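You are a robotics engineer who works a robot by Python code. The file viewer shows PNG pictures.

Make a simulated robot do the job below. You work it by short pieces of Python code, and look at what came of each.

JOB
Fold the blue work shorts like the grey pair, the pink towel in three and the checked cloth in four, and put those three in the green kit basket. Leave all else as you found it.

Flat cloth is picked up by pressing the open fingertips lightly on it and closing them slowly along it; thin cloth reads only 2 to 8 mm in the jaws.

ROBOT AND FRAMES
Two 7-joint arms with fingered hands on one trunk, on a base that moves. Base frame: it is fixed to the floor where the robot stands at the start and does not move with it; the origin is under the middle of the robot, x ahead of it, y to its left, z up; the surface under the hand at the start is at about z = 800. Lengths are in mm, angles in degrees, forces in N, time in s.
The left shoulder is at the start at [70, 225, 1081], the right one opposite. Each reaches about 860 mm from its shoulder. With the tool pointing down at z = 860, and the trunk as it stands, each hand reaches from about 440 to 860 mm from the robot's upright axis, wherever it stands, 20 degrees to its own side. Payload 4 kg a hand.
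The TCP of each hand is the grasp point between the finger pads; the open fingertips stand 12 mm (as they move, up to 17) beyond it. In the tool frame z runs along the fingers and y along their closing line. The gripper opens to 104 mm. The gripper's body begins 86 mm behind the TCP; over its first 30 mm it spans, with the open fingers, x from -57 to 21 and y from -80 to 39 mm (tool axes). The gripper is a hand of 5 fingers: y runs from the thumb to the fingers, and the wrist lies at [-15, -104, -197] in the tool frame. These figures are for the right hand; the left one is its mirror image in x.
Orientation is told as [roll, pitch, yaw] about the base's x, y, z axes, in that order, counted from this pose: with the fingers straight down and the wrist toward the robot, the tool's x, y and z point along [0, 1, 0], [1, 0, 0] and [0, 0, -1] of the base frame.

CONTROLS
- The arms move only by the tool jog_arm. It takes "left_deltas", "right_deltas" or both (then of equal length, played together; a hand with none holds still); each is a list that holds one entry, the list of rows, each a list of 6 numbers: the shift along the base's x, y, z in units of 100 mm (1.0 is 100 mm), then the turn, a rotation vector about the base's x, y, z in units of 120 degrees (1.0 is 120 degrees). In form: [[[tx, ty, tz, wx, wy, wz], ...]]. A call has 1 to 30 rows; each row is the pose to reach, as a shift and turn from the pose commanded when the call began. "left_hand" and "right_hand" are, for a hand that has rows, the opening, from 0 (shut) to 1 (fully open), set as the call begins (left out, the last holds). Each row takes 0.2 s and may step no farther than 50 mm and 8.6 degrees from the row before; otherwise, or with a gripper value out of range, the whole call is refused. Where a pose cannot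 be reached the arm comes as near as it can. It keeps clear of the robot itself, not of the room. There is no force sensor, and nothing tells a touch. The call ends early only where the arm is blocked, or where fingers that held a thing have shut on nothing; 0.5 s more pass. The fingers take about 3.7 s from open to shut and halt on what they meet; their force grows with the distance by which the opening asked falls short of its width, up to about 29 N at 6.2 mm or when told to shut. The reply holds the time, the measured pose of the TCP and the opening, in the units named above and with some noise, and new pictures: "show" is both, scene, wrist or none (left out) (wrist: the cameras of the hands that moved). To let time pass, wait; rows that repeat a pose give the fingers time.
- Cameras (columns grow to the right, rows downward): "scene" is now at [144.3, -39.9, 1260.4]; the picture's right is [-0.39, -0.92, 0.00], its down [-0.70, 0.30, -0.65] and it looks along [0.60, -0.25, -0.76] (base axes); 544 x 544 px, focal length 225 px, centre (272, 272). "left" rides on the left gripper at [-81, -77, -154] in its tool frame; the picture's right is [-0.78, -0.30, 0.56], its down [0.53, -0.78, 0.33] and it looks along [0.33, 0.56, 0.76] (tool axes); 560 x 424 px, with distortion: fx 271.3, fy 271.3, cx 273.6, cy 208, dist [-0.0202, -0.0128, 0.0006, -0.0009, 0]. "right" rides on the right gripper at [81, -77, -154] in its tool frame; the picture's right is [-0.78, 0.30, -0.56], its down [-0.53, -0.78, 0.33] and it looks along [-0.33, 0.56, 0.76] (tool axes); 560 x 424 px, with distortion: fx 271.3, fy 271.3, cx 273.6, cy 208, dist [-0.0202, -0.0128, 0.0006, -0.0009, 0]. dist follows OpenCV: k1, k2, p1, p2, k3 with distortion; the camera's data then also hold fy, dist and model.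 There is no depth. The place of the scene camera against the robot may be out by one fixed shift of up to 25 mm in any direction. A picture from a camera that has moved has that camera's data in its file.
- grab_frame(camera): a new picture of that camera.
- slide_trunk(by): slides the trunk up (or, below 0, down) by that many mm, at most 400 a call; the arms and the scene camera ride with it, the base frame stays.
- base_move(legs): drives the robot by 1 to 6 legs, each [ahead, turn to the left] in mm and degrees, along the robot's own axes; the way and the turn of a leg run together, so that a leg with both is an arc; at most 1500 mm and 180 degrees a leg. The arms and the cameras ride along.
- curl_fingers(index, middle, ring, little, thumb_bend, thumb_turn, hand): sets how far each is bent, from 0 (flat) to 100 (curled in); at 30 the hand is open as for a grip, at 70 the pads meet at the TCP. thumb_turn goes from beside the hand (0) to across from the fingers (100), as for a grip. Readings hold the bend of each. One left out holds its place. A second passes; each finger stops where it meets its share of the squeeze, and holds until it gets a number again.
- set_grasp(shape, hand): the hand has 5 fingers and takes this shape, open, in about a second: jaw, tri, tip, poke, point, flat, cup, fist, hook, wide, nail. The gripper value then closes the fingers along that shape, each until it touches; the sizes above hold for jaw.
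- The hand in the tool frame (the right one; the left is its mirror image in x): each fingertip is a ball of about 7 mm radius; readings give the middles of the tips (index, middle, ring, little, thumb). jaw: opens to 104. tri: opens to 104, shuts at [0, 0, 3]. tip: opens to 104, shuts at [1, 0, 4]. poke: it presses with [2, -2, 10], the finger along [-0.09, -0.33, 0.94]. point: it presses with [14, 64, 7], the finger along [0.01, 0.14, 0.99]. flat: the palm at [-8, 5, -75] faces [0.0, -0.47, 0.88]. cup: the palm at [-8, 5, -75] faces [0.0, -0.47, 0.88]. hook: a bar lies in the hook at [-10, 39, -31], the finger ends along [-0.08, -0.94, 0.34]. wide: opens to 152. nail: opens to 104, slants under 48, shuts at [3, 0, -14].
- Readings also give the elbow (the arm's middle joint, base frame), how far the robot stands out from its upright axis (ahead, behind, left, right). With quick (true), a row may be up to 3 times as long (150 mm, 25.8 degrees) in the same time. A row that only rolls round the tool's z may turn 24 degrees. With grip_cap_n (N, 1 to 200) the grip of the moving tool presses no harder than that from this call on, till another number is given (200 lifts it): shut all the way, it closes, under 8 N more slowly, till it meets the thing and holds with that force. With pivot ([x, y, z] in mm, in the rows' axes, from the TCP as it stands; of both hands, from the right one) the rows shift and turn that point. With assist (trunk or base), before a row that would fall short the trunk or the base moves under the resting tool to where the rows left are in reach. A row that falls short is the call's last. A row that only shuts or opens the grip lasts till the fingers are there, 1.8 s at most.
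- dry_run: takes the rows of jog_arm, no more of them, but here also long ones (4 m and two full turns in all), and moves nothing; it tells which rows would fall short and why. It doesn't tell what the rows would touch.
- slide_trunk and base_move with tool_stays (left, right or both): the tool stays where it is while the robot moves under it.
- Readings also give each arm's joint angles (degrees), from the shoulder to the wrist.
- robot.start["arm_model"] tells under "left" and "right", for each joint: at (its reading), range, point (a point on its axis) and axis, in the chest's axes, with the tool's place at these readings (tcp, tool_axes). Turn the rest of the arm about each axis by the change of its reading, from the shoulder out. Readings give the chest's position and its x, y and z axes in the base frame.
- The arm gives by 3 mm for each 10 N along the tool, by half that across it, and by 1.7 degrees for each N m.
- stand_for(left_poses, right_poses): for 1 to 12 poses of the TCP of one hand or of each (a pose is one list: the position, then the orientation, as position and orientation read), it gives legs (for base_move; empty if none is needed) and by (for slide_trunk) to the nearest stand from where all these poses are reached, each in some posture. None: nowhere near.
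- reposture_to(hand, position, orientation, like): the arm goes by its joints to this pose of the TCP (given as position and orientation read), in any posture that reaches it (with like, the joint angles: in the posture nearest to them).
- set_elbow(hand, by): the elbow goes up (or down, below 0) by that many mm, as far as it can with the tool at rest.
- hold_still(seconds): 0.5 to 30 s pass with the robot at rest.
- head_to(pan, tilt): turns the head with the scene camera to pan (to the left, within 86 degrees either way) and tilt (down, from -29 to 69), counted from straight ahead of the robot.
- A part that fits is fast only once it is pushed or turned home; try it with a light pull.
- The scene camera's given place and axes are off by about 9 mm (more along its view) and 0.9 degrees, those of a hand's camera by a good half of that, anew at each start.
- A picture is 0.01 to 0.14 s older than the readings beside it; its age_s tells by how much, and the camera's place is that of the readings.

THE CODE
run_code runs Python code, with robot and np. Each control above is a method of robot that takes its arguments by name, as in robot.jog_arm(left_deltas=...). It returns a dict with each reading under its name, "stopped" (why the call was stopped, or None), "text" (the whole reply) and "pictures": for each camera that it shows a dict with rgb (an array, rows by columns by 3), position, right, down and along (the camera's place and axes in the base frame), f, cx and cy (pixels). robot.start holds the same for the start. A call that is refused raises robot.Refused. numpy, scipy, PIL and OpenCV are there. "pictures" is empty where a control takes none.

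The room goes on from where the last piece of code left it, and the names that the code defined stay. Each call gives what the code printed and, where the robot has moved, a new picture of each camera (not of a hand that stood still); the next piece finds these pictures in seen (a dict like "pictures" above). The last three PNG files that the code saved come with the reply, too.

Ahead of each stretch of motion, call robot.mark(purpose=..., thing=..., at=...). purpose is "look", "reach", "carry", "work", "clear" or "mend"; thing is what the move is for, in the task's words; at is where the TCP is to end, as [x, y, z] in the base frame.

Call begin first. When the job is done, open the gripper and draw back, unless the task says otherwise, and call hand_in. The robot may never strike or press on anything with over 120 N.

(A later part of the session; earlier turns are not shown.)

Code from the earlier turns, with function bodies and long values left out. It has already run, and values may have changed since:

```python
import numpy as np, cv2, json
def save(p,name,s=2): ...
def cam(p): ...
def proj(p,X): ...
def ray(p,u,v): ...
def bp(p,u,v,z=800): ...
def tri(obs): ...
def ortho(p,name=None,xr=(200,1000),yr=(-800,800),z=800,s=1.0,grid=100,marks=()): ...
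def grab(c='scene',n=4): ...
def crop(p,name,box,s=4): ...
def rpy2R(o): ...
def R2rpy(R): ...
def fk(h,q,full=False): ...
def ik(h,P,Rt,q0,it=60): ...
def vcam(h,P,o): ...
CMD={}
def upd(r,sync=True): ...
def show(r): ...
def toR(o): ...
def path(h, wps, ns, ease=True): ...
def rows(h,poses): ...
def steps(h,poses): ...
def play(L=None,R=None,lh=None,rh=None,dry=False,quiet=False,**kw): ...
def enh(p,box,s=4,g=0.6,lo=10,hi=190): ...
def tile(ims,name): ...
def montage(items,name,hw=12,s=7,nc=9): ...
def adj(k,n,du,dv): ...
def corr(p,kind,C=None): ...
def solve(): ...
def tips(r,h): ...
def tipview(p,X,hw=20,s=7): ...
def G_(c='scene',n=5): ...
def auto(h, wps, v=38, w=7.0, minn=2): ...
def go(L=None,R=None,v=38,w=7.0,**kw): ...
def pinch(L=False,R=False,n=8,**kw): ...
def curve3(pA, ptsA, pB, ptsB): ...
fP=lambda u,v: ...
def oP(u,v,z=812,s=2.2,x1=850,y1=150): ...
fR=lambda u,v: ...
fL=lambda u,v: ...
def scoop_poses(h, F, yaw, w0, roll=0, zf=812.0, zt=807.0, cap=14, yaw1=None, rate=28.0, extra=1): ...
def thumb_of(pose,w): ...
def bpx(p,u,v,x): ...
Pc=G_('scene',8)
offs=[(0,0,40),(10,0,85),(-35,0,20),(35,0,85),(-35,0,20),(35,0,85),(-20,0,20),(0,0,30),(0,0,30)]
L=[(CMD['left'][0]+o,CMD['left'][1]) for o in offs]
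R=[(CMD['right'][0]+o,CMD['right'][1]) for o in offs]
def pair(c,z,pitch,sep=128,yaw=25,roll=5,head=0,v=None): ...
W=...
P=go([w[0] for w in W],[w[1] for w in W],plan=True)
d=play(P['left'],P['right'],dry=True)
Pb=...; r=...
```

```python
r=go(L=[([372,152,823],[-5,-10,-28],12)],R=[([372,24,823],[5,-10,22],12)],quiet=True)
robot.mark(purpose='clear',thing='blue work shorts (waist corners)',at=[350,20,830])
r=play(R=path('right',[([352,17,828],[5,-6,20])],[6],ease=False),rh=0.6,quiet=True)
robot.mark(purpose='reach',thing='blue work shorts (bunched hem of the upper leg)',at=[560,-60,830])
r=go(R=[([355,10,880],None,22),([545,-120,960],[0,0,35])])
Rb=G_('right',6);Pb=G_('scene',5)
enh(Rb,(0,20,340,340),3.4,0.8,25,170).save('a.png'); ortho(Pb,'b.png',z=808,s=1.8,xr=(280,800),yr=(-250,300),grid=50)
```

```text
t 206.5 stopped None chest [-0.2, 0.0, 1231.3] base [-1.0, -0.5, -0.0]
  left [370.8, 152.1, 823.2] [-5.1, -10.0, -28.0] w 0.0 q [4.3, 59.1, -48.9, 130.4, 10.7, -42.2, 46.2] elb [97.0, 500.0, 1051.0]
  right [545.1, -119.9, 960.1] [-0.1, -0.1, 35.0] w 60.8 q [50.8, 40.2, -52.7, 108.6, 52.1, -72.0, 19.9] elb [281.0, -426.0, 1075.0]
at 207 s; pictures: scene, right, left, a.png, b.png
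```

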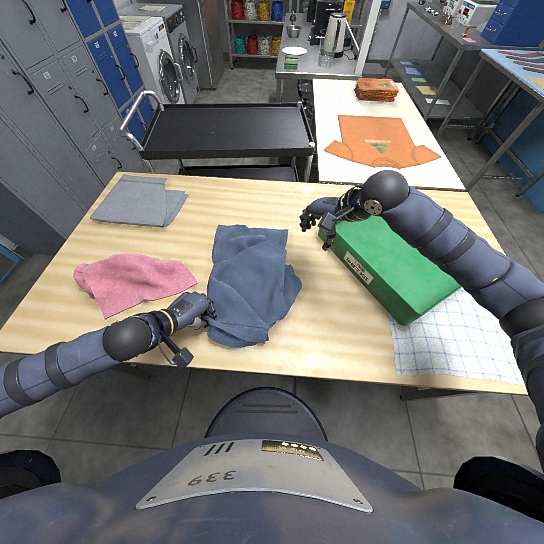

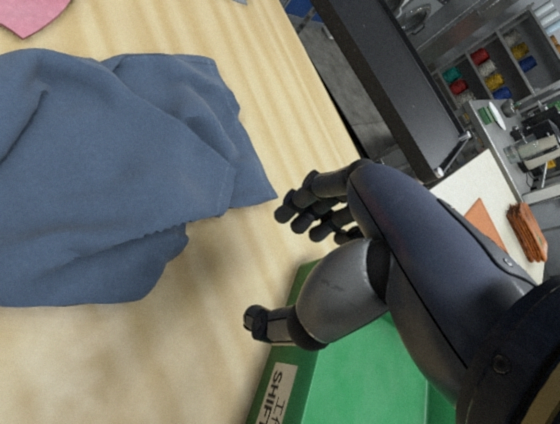

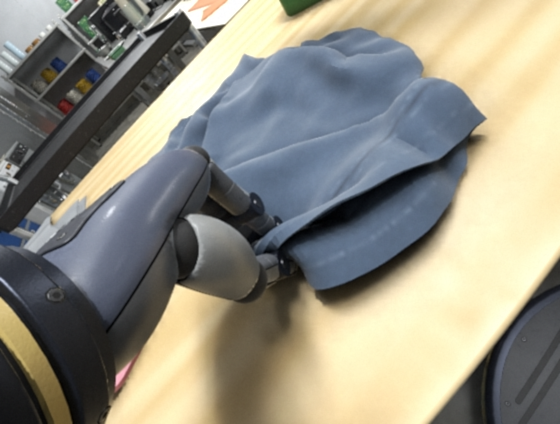

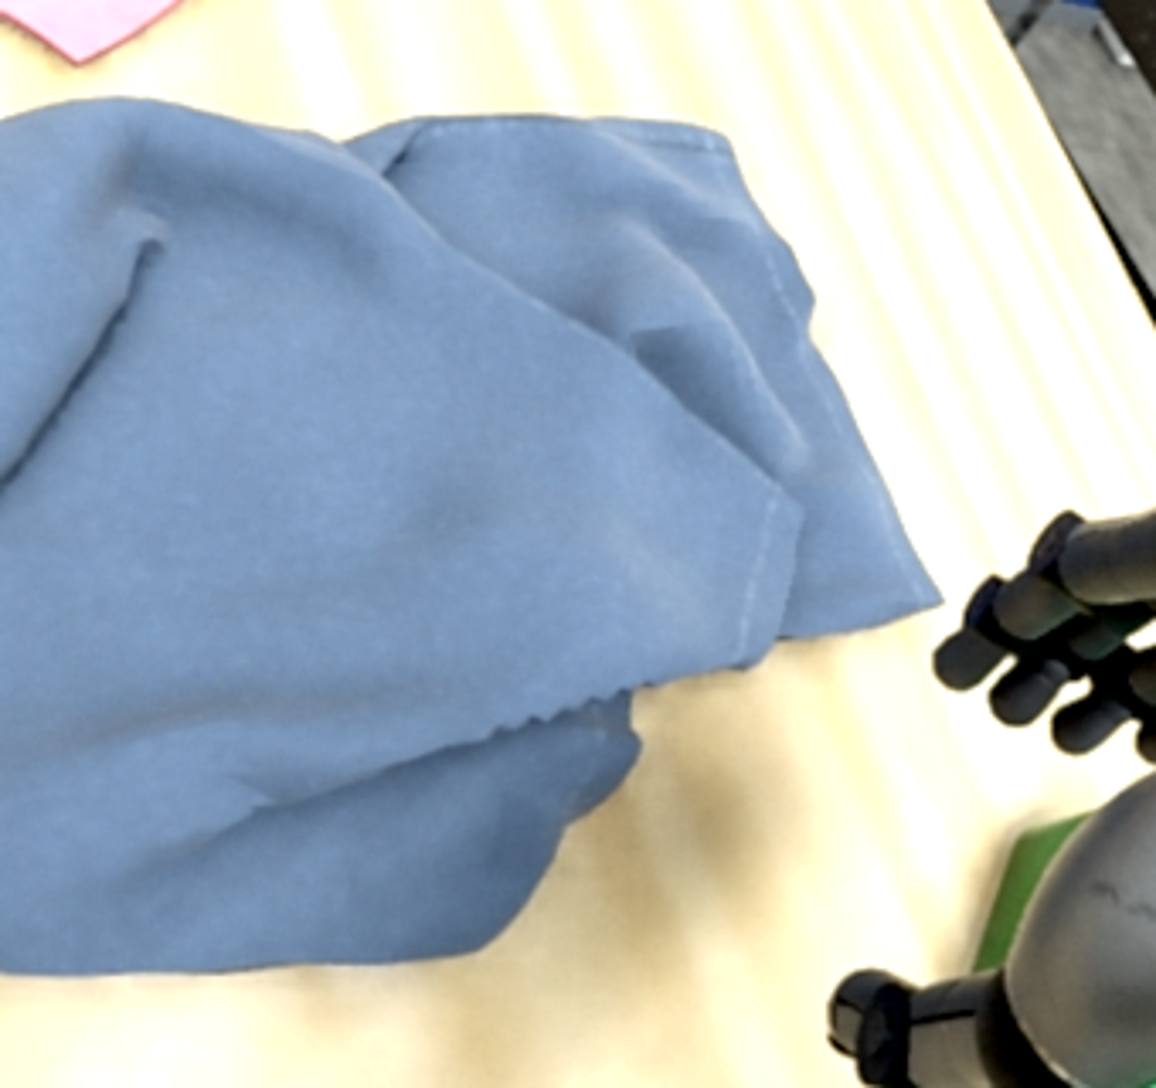

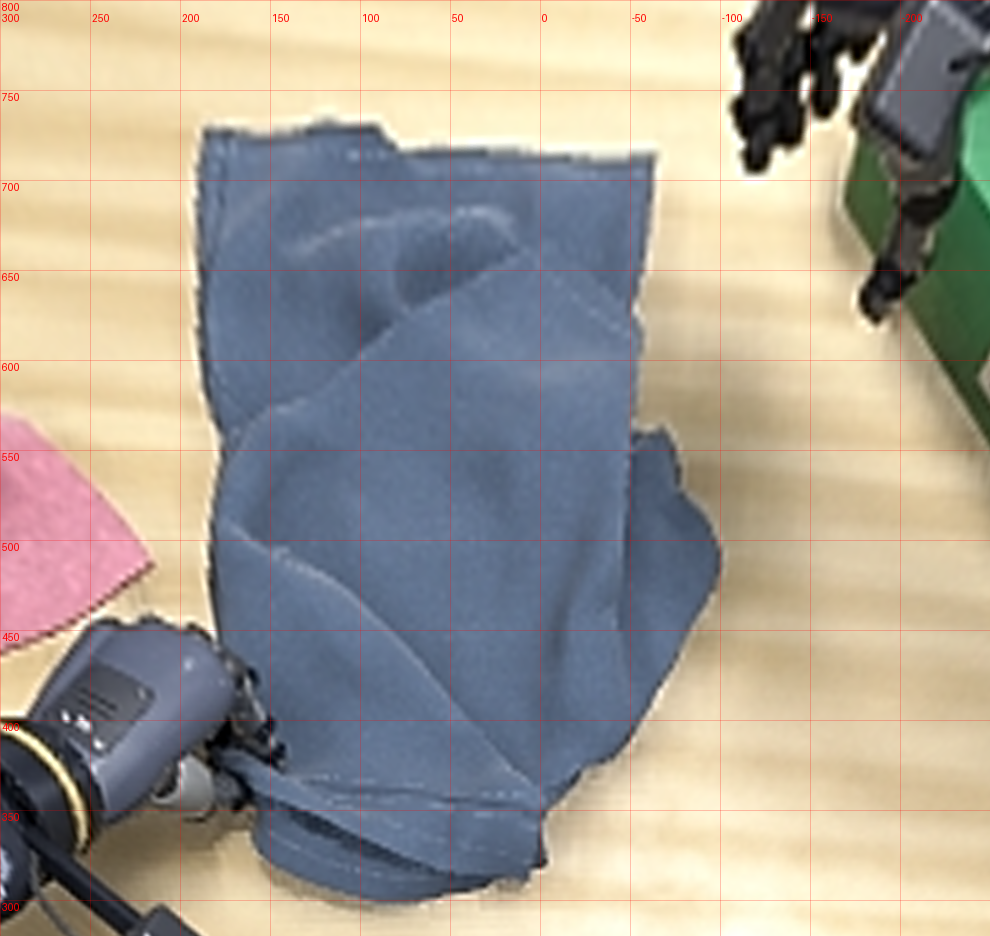

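```python
fR=lambda u,v:(Rb,u/3.4,20+v/3.4)
def oPP(p,u,v,z,s,x1,y1): return (p,*proj(p,[x1-v/s,y1-u/s,z]))
print(tri([fR(802,512),oPP(Pb,535,250,808,1.8,800,300)])); print(tri([fR(755,665),oPP(Pb,641,330,808,1.8,800,300)]))
robot.mark(purpose='mend',thing='blue work shorts (turn the upper leg back to free its hem corners)',at=[590,-12,821])
P=go(R=[([590,-12,865],[0,0,12]),([590,-12,835],None,15),([590,-12,820],None,6)],plan=True)
r=play(R=P['right'],rh=0.66); print(tips(r,'right').round())
r=pinch(R=True,n=2)
r=go(R=[([585,-10,870],None,15),([540,0,940],[0,0,22],20)])
Rb=G_('right',3);Lb=G_('left',3);Pb=G_('scene',3)
tile([enh(Lb,(200,0,520,250),2.6,0.7,5,200),enh(Rb,(0,100,380,424),2.2,0.6,5,200)],'b.png')
```

```text
(array([692.20624357,   3.29341485, 771.49483651]), [array([ 0.1, -0.1]), array([0., 0.])])
(array([610.7083423 , -57.29605172, 812.35128213]), [array([ 0.9, -1.9]), array([0.5, 0.6])])
t 209.0 stopped None chest [-0.1, 0.1, 1231.9] base [-1.0, -0.5, -0.0]
  left [370.9, 152.2, 823.1] [-5.1, -10.0, -28.0] w 0.0 q [4.3, 59.1, -48.9, 130.2, 10.6, -42.1, 46.2] elb [97.0, 500.0, 1051.0]
  right [589.9, -11.9, 820.7] [0.1, 0.2, 11.9] w 65.9 q [44.6, 15.4, -62.5, 83.4, 19.1, -68.0, 47.6] elb [303.0, -294.9, 1008.0]
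[[629.   2. 817.]
 [633. -15. 818.]
 [637. -29. 821.]
 [641. -45. 833.]
 [549. -21. 818.]]
t 212.4 stopped None chest [-0.4, 0.1, 1231.9] base [-1.0, -0.5, -0.0]
  left [370.7, 152.1, 823.3] [-5.1, -10.0, -28.0] w 0.0 q [4.3, 59.1, -48.9, 130.2, 10.6, -42.1, 46.2] elb [97.0, 500.0, 1051.0]
  right [589.4, -11.9, 820.8] [0.1, 0.1, 11.9] w 0.0 q [44.5, 15.4, -62.5, 83.6, 19.0, -68.0, 47.7] elb [303.1, -296.0, 1008.0]
right [[5.7, 3.4, 3.4], [-10.7, 1.4, 2.7], [-27.4, 0.8, 1.2], [-43.2, 1.3, -12.3], [-1.0, -9.7, 1.7]]
t 214.5 stopped None chest [-0.0, -0.0, 1230.5] base [-1.0, -0.5, -0.0]
  left [371.0, 152.2, 823.3] [-5.1, -10.0, -28.0] w 0.0 q [4.4, 59.2, -48.8, 130.5, 10.7, -42.3, 46.2] elb [97.0, 501.0, 1050.0]
  right [540.1, 0.1, 939.9] [0.0, -0.2, 22.0] w 0.0 q [51.0, 19.7, -59.5, 104.0, 30.1, -83.3, 42.7] elb [322.1, -320.0, 1039.0]
at 215 s; pictures: scene, right, b.png
```

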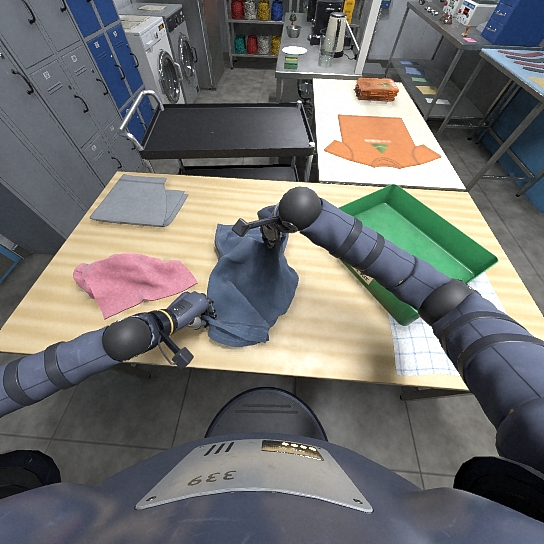

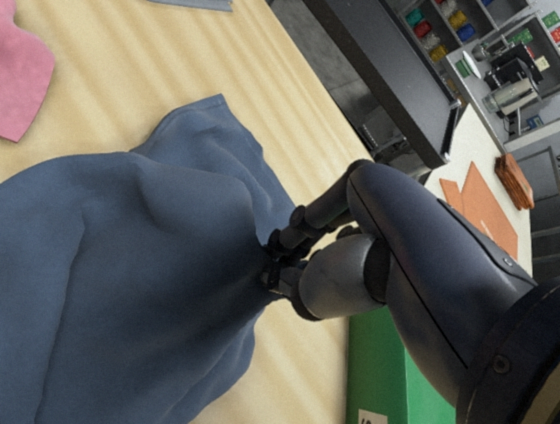

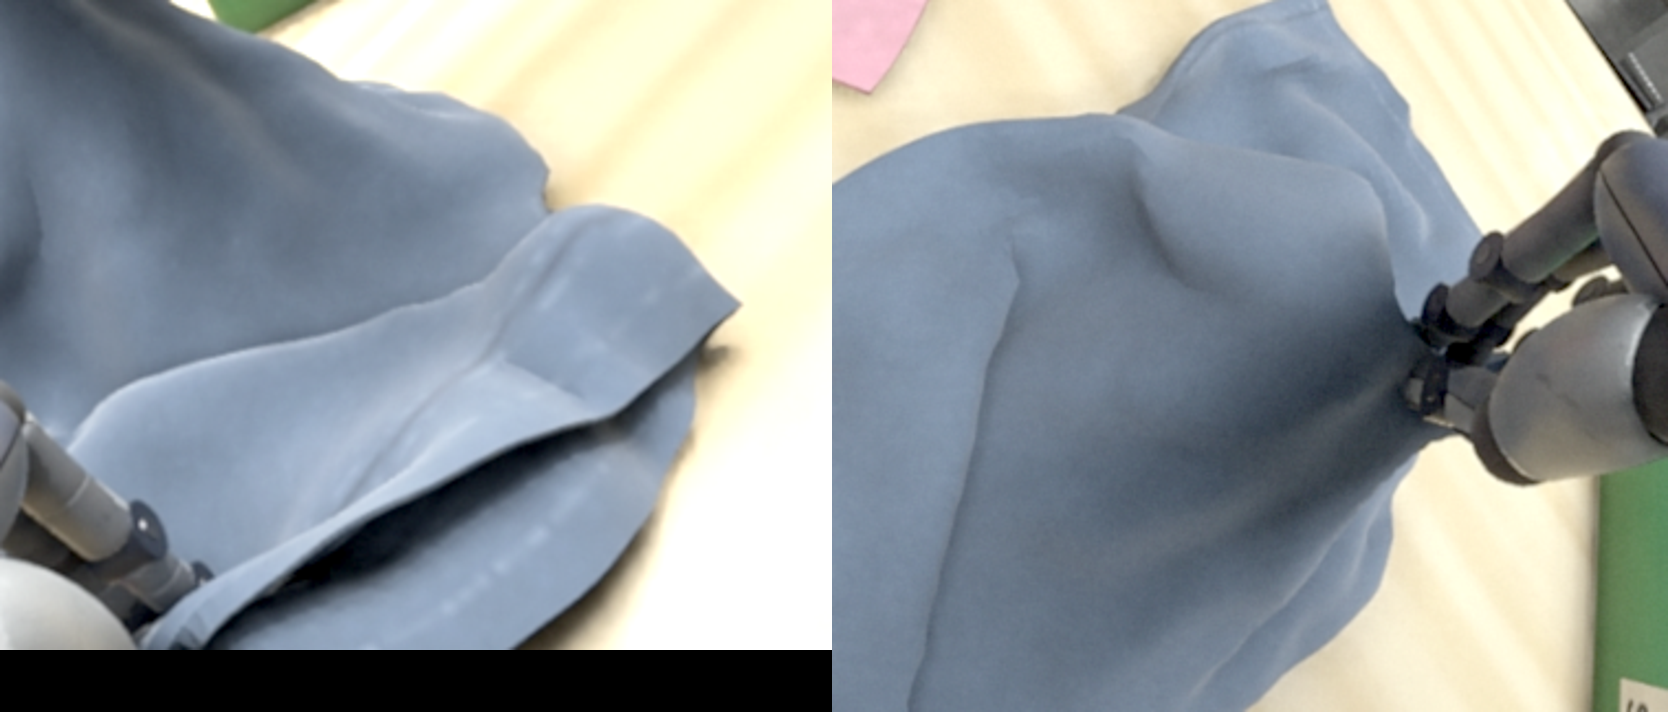

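```python
r=go(R=[([490,5,1015],[0,-10,30],22),([420,-10,985],[0,-10,45],20),([370,-20,900],[0,-5,55],20)])
Rb=G_('right',3);Lb=G_('left',3);Pb=G_('scene',4)
enh(Pb,(190,200,340,360),6,0.6,5,200).save('a.png'); tile([enh(Lb,(200,0,560,280),2.2,0.7,5,200),enh(Rb,(0,0,420,424),1.9,0.6,5,200)],'b.png')
```

```text
t 217.7 stopped None chest [0.2, -0.1, 1230.7] base [-1.0, -0.5, -0.0]
  left [371.1, 152.0, 823.1] [-5.1, -10.0, -28.0] w 0.0 q [4.4, 59.2, -48.8, 130.4, 10.7, -42.2, 46.2] elb [97.0, 501.0, 1050.0]
  right [370.1, -20.2, 899.5] [-0.1, -5.1, 55.0] w 0.0 q [36.3, 39.6, -65.4, 131.9, 34.2, -65.8, 24.5] elb [234.0, -421.0, 1022.0]
at 218 s; pictures: scene, right, a.png, b.png
```

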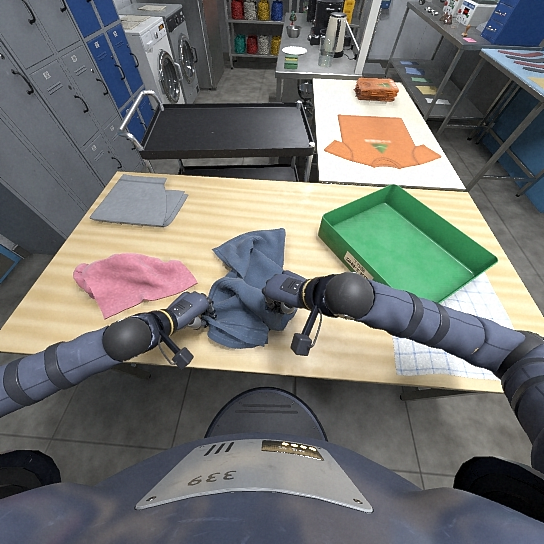

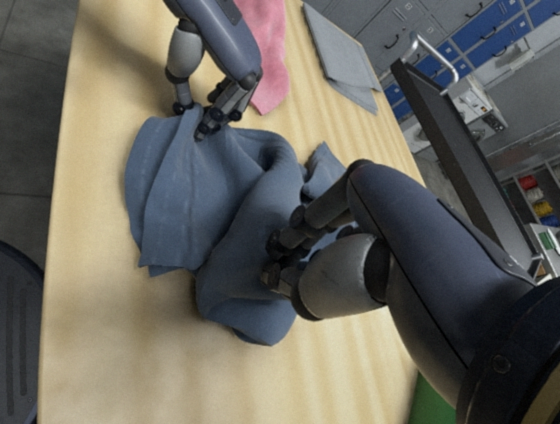

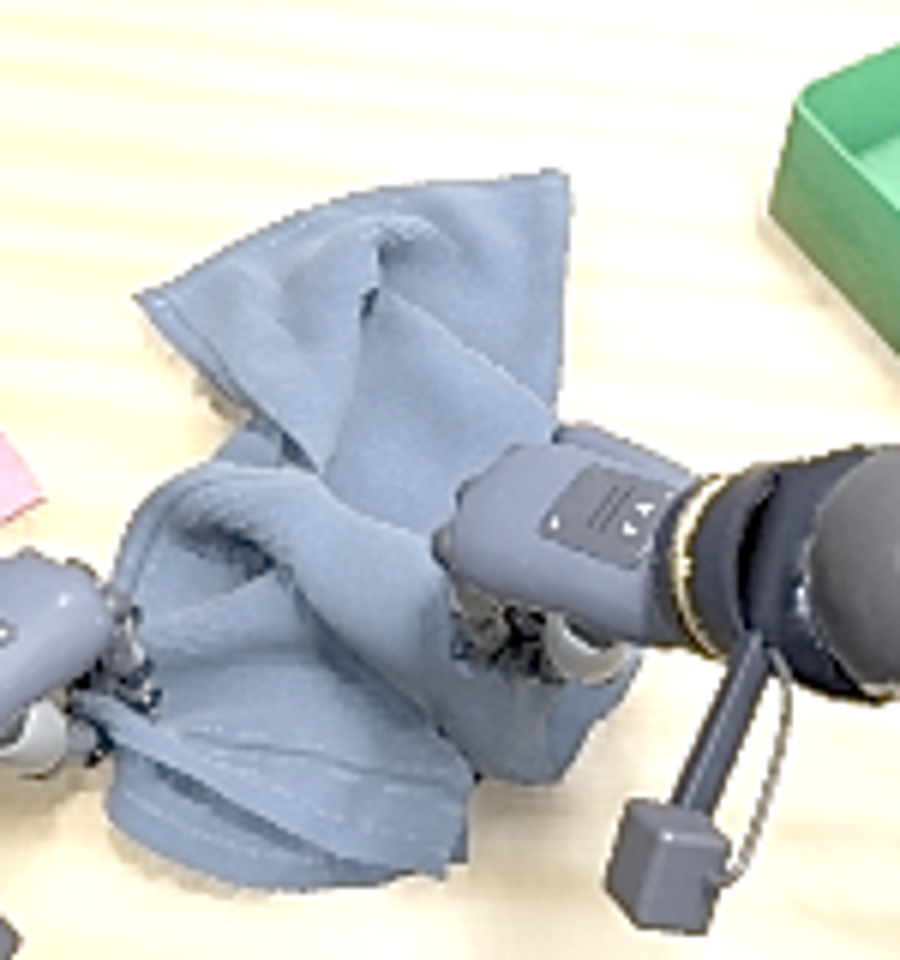

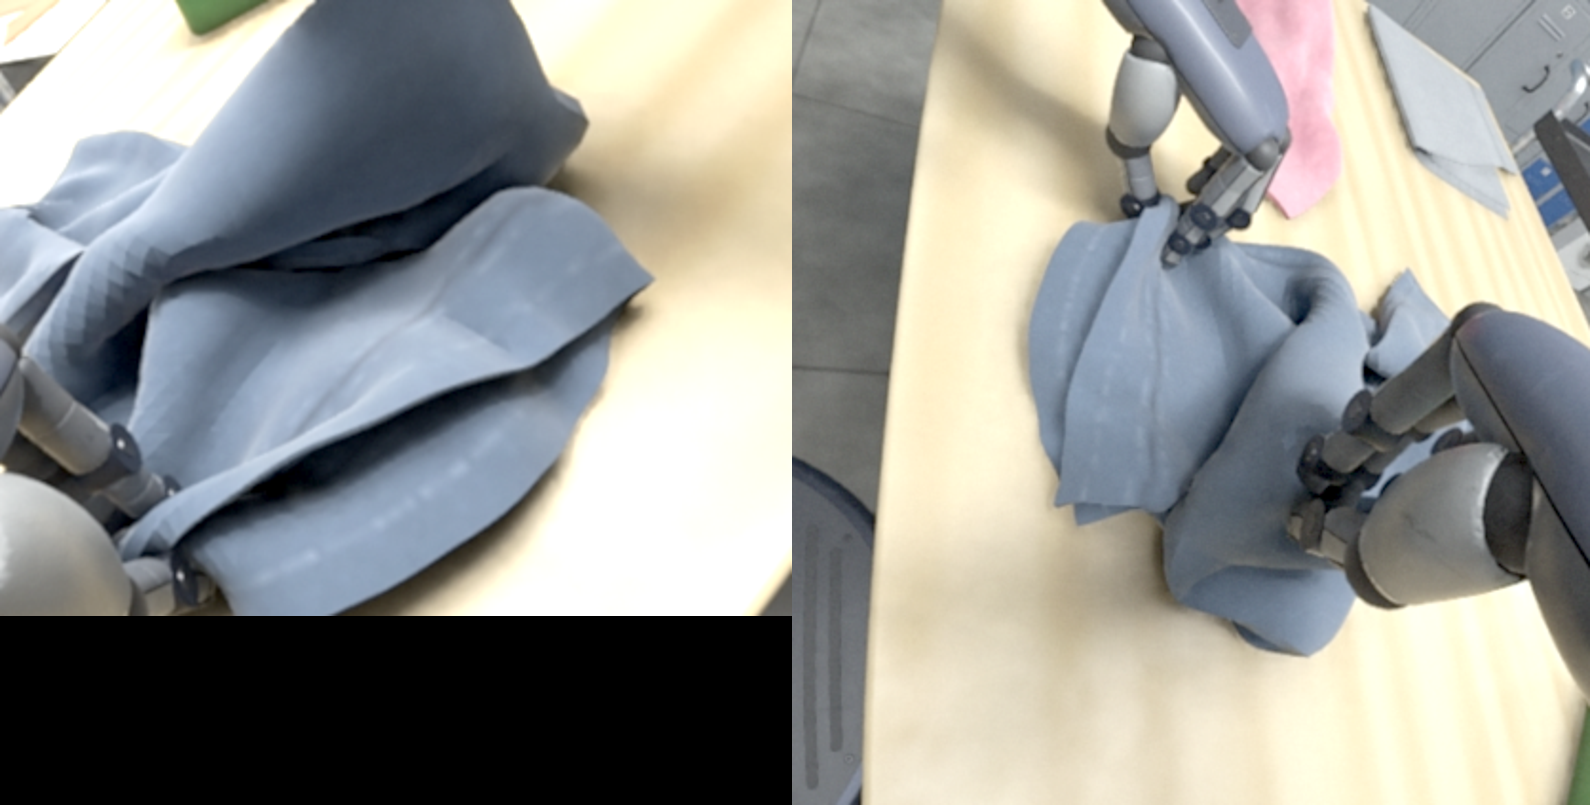

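```python
r=go(R=[([350,-25,858],None,14)],quiet=True)
r=play(R=[CMD['right']]*2,rh=0.55,quiet=True)
r=go(R=[([350,-30,920],None,25),([480,-190,985],[0,5,45])])
Rb=G_('right',5);Lb=G_('left',3);Pb=G_('scene',5)
enh(Pb,(190,200,340,360),6,0.6,5,200).save('a.png'); enh(Rb,(0,20,340,340),3.2,0.8,20,170).save('b.png')
```

```text
t 223.3 stopped None chest [0.1, -0.2, 1231.1] base [-1.0, -0.5, -0.0]
  left [371.2, 152.0, 823.5] [-5.1, -10.0, -28.0] w 0.0 q [4.4, 59.1, -48.9, 130.4, 10.8, -42.2, 46.2] elb [97.0, 500.0, 1050.0]
  right [480.7, -190.7, 985.3] [0.1, 5.0, 44.8] w 57.2 q [50.9, 55.9, -49.7, 118.0, 70.0, -73.3, 7.8] elb [232.0, -490.0, 1116.0]
at 223 s; pictures: scene, right, a.png, b.png
```

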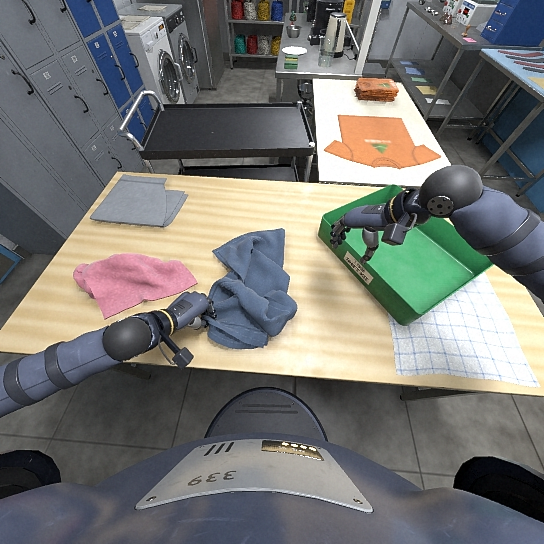

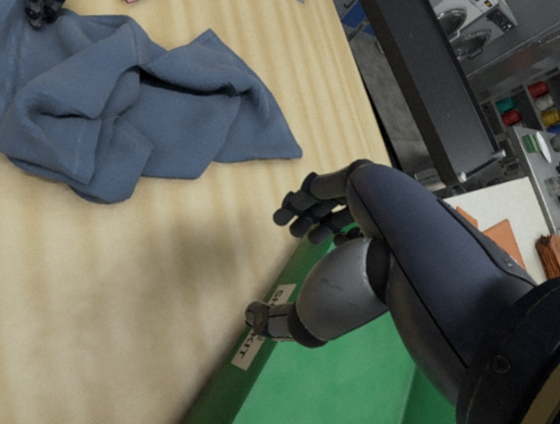

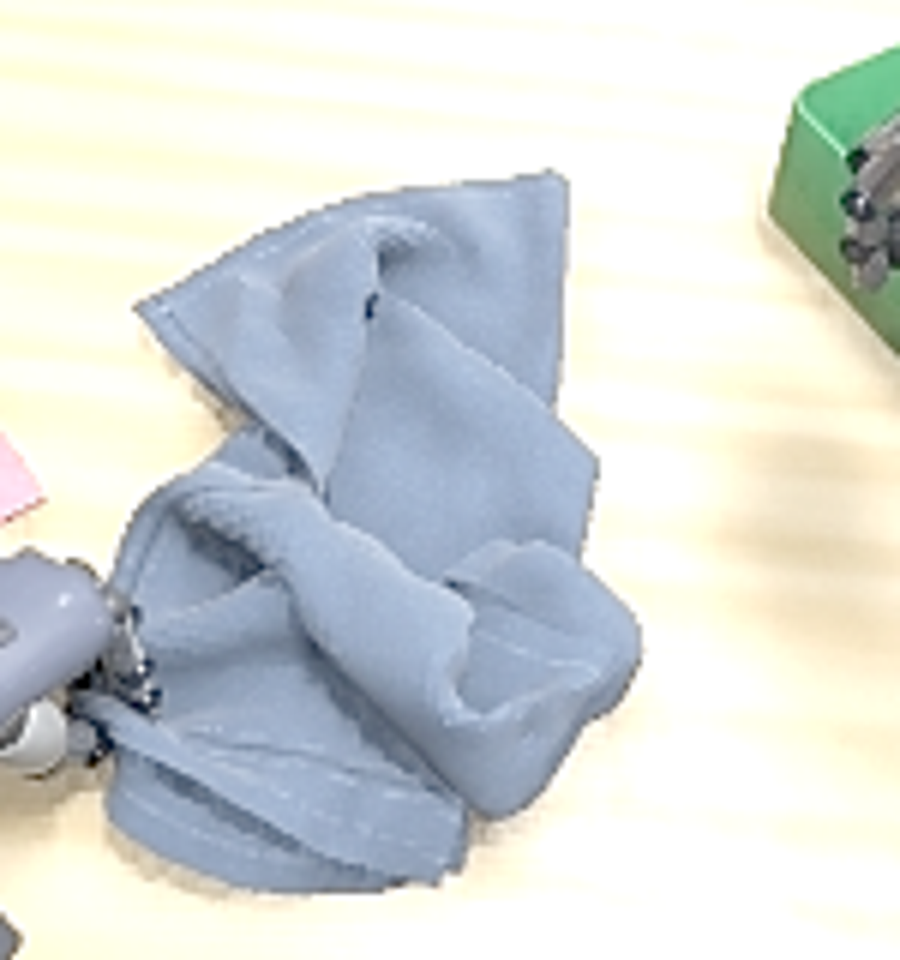

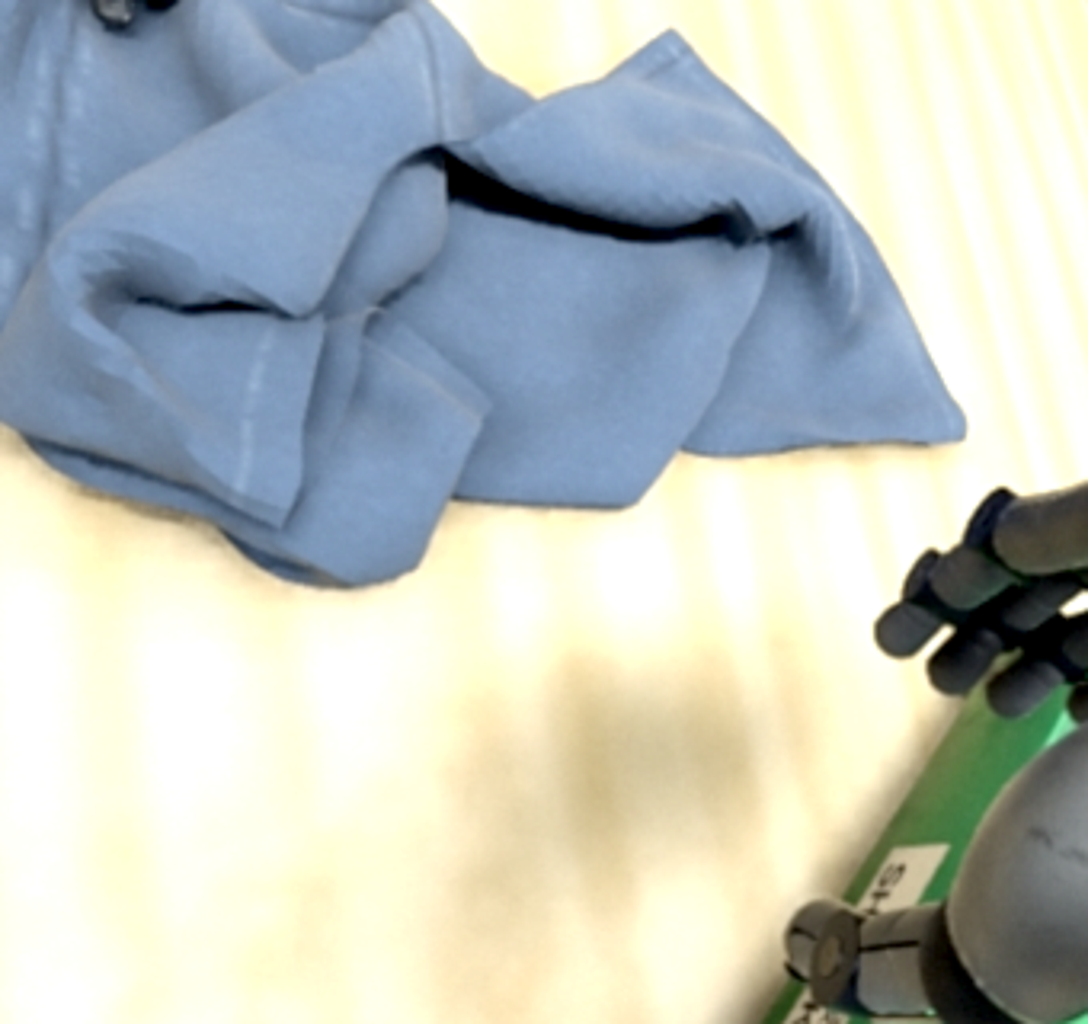

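```python
print(CMD)
Pc=G_('scene',6); Rc=G_('right',6); Lc=G_('left',6)
from PIL import Image
def sv(p,name,s=2):
    im=Image.fromarray(np.clip(p['rgb'],0,255).astype(np.uint8)); im=im.resize((im.width*s,im.height*s),Image.LANCZOS); im.save(name)
sv(Pc,'Pc.png');sv(Rc,'Rc.png');sv(Lc,'Lc.png')
```

```text
{'left': (array([372., 152., 823.]), array([[ 0.481048  ,  0.86953363,  0.11182166],
       [ 0.87248252, -0.46233923, -0.15816662],
       [-0.08583165,  0.17364818, -0.98106026]])), 'right': (array([ 480., -190.,  985.]), array([[-7.07106781e-01,  7.04416026e-01, -6.16284167e-02],
       [ 7.07106781e-01,  7.04416026e-01, -6.16284167e-02],
       [ 6.93889390e-18, -8.71557427e-02, -9.96194698e-01]]))}
at 223 s; pictures: Pc.png, Rc.png, Lc.png
```

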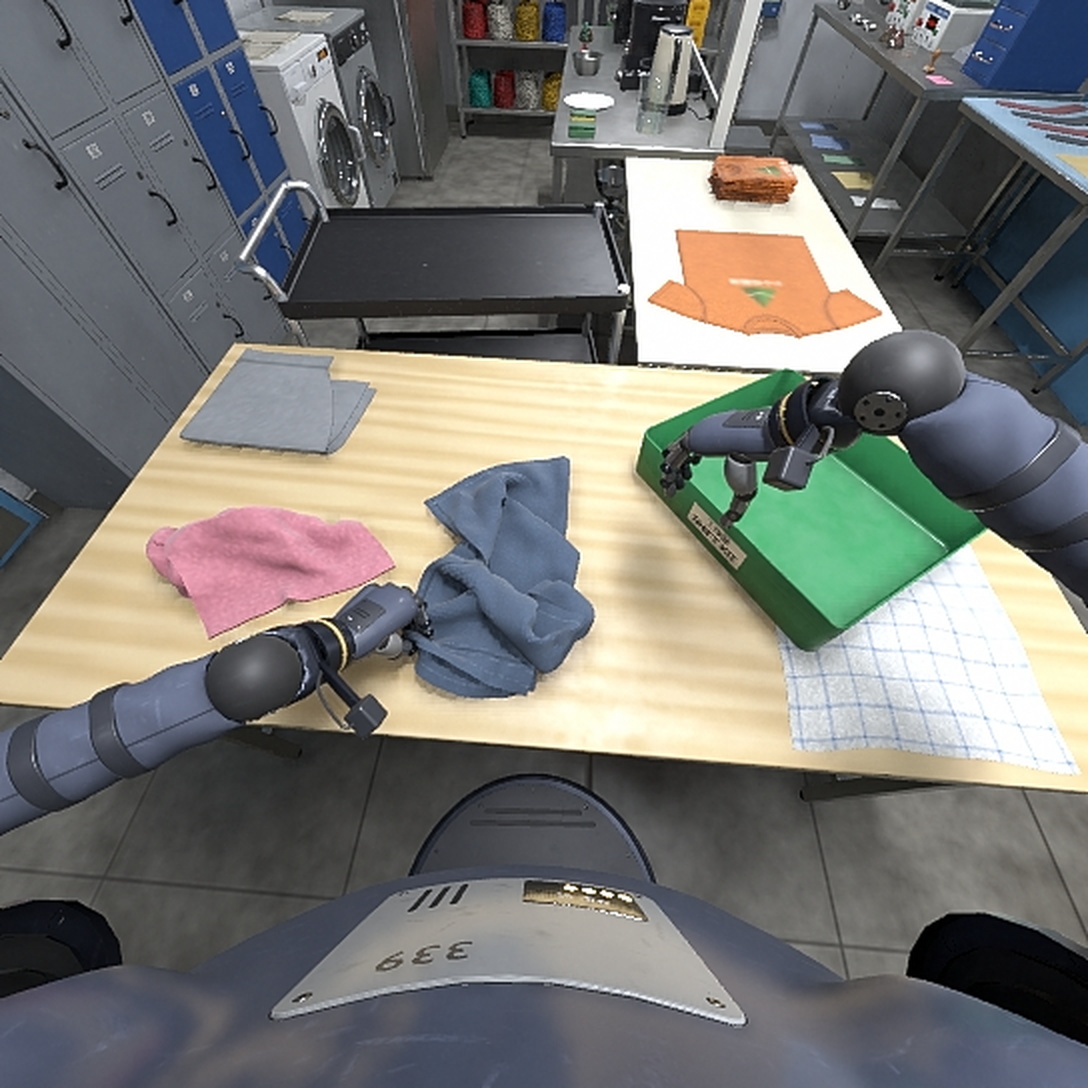

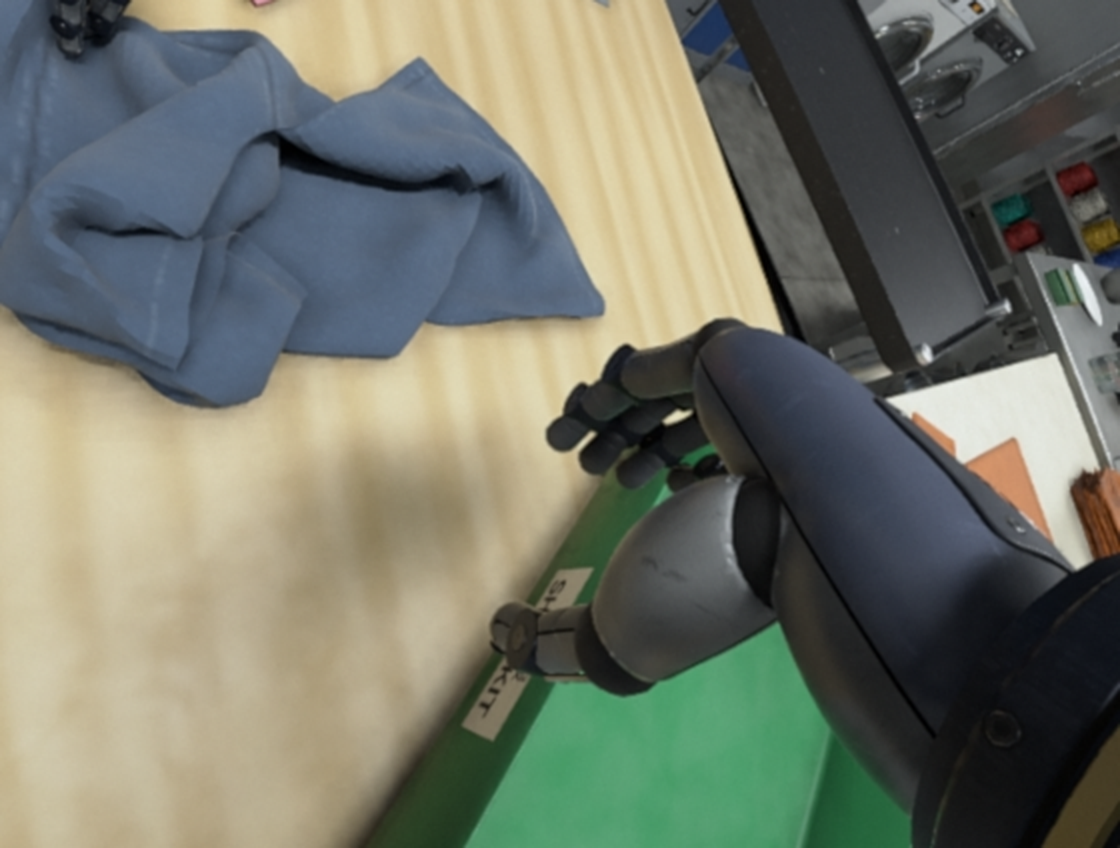

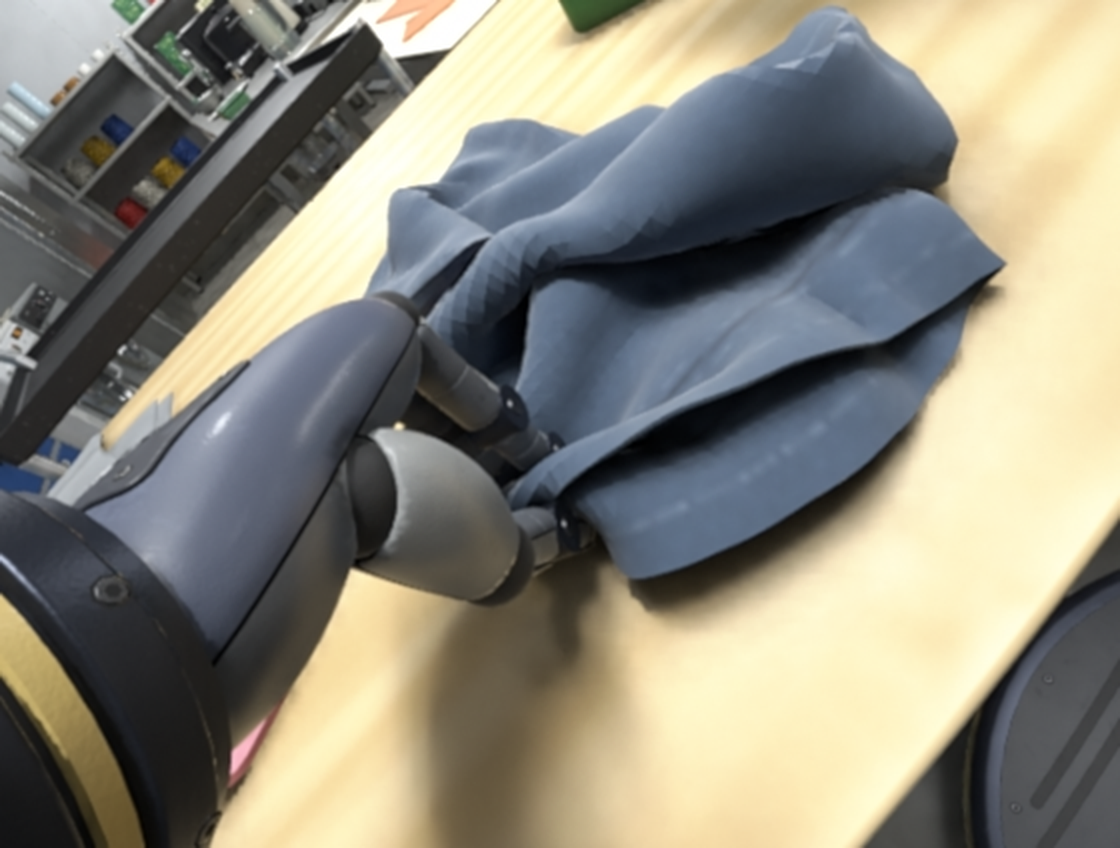

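```python
def crop(p,box,name,s=4,g=0.7,lo=10,hi=190):
    im=enh(p,box,s,g,lo,hi)
    if isinstance(im,np.ndarray): im=Image.fromarray(im.astype(np.uint8))
    im.save(name)
crop(Rc,(0,0,320,220),'a.png',s=4)
crop(Pc,(190,220,310,360),'b.png',s=8)
ortho(Pc,'c.png',(250,800),(-200,300),810,2.0,50)
```

```text
at 223 s; pictures: a.png, b.png, c.png
```

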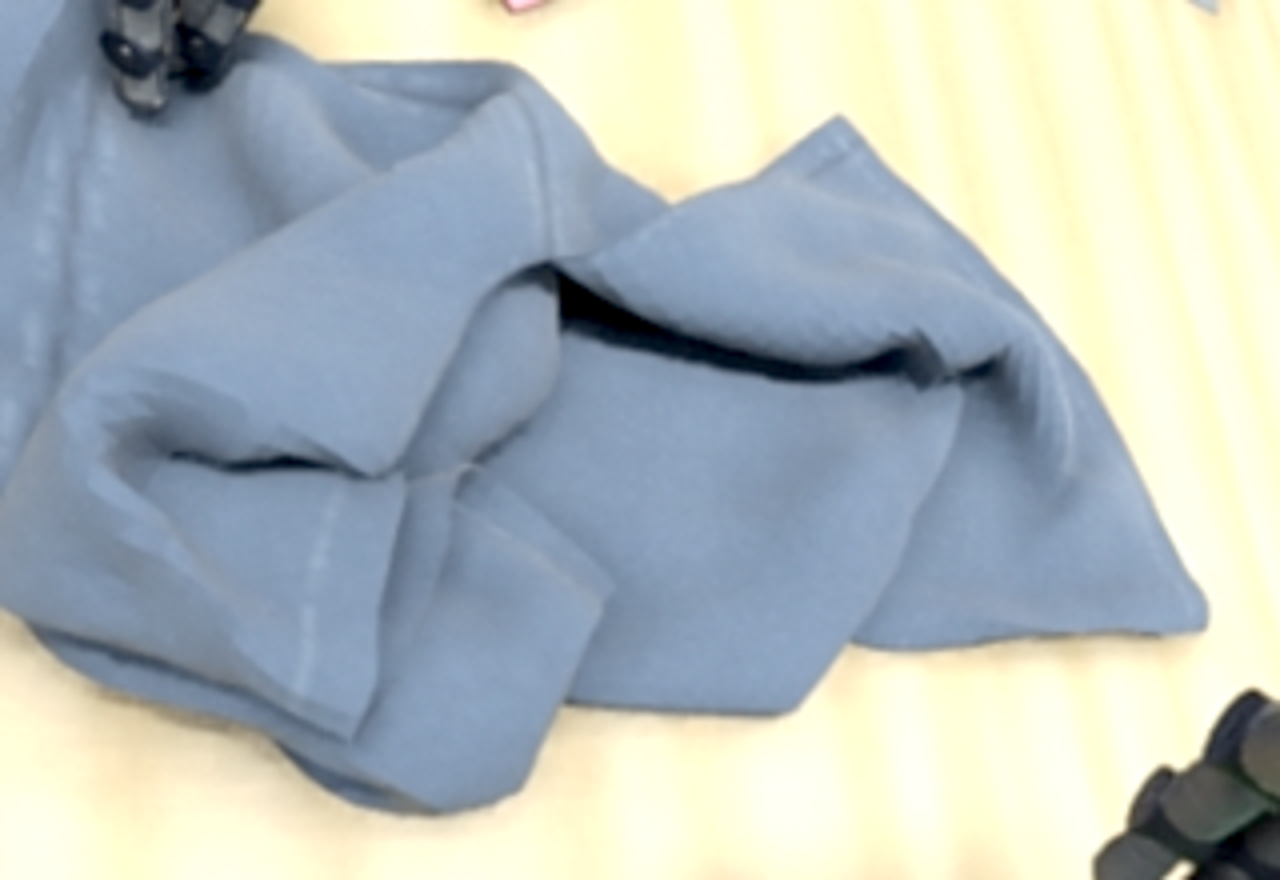

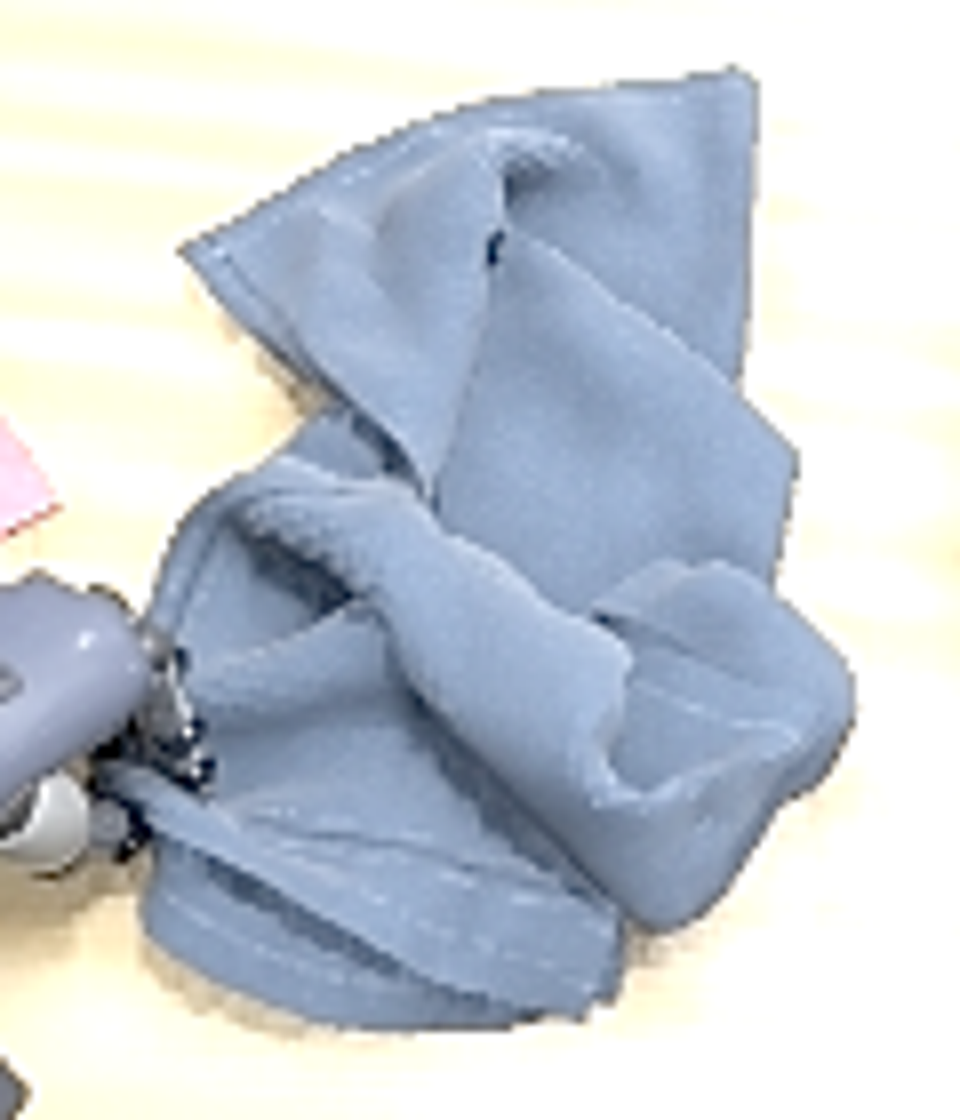

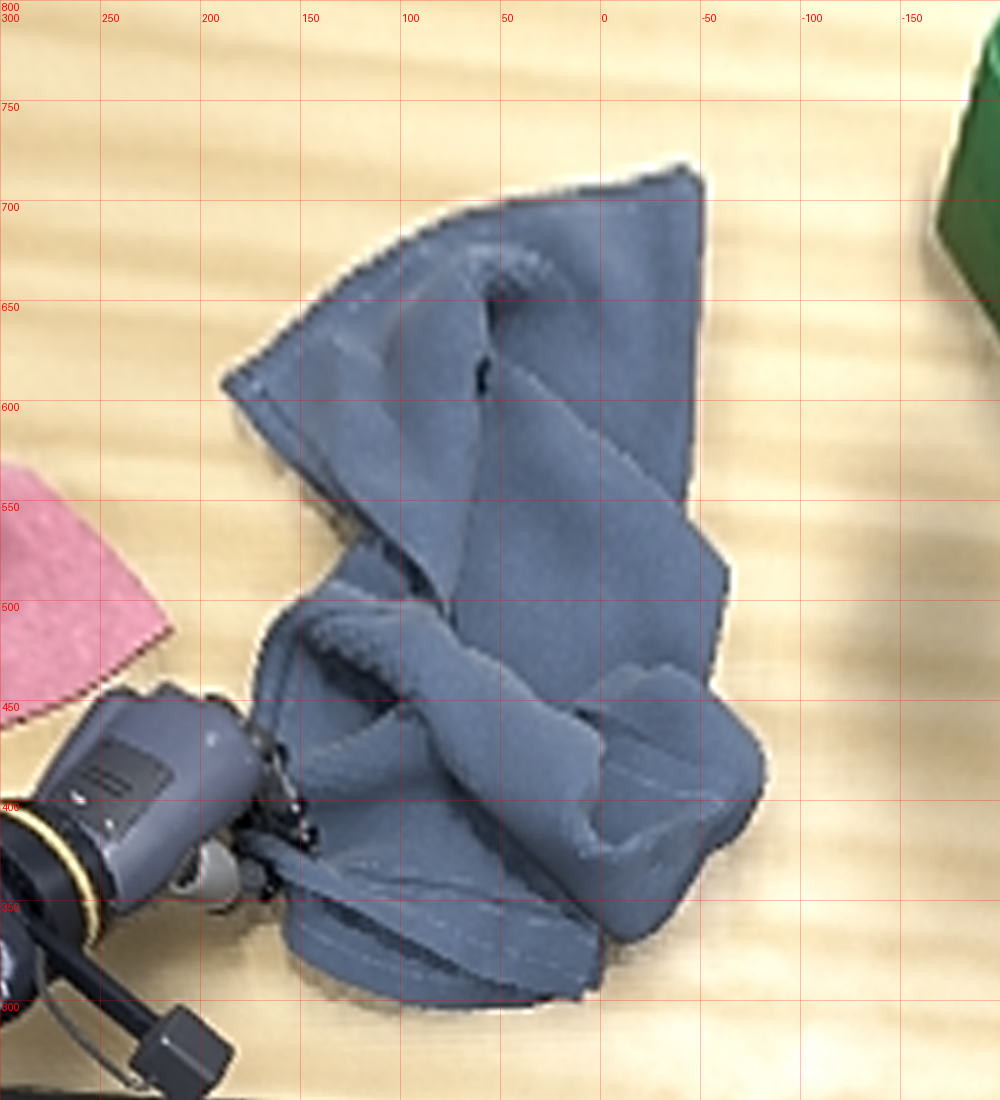

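```python
def r4(u,v): return (Rc,u/4-0.375,v/4-0.375)
def p8(u,v): return (Pc,190+u/8-0.44,220+v/8-0.44)
for n,a,b in [('hem tip',(355,740),(820,735)),('hem root',(405,485),(630,665)),('ridge end',(380,472),(632,660)),('hollow',(110,470),(610,800)),('crotch',(555,262),(432,505)),('seam end',(610,590),(690,565)),('inner corner low',(840,118),(180,248)),('outer low',(1205,620),(745,70))]:
    print(n,tri([r4(*a),p8(*b)]))
```

```text
hem tip (array([390.29514537, -66.31657633, 832.45228706]), [array([-0.2,  0.2]), array([-0.1, -0.1])])
hem root (array([ 4.13397264e+02, -6.92115477e-01,  8.39834494e+02]), [array([-1.8,  1.4]), array([-0.4, -0.8])])
ridge end (array([408.47141748,  -2.18648177, 851.0568598 ]), [array([-0.6,  0.5]), array([-0.1, -0.2])])
hollow (array([355.97462944,   1.85269351, 852.45665381]), [array([ 2.2, -2. ]), array([0.6, 0.9])])
crotch (array([468.20953735,  69.5982838 , 847.124052  ]), [array([-0.1,  0.1]), array([-0. , -0.1])])
seam end (array([465.97421998, -22.13989379, 812.67124683]), [array([-1. ,  0.8]), array([-0.2, -0.5])])
inner corner low (array([613.55618684, 190.41183429, 803.49212207]), [array([ 0., -0.]), array([0., 0.])])
outer low (array([726.79140309, -47.04894422, 795.12957462]), [array([ 0.7, -0.2]), array([-0. ,  0.4])])
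at 223 s; pictures: none, as the robot has not moved
```

```python
robot.mark(purpose="reach",thing="blue work shorts (hem of the upper leg)",at=[393,-48,834])
r=go(R=[([430,-110,945],[2,0,33]),([393,-50,885],[3,0,25])],rh=0.62)
Rd=G_('right',5); Pd=G_('scene',4)
crop(Rd,(100,60,460,400),'a.png',s=3)
print(r['right_fingertips'])
```

```text
t 224.8 stopped None chest [0.1, 0.2, 1231.1] base [-1.0, -0.5, -0.0]
  left [371.2, 152.2, 823.5] [-5.1, -10.0, -28.0] w 0.0 q [4.4, 59.1, -48.9, 130.4, 10.8, -42.2, 46.2] elb [97.0, 500.0, 1050.0]
  right [392.4, -49.7, 884.8] [2.7, -0.1, 24.9] w 64.8 q [33.0, 36.4, -63.9, 131.2, 20.2, -81.4, 51.4] elb [228.0, -406.0, 1004.0]
[[6.2, 38.9, 4.2], [-10.8, 39.1, 4.2], [-27.1, 38.3, 0.4], [-43.2, 42.0, -11.8], [0.0, -40.2, 3.0]]
at 225 s; pictures: scene, right, a.png
```

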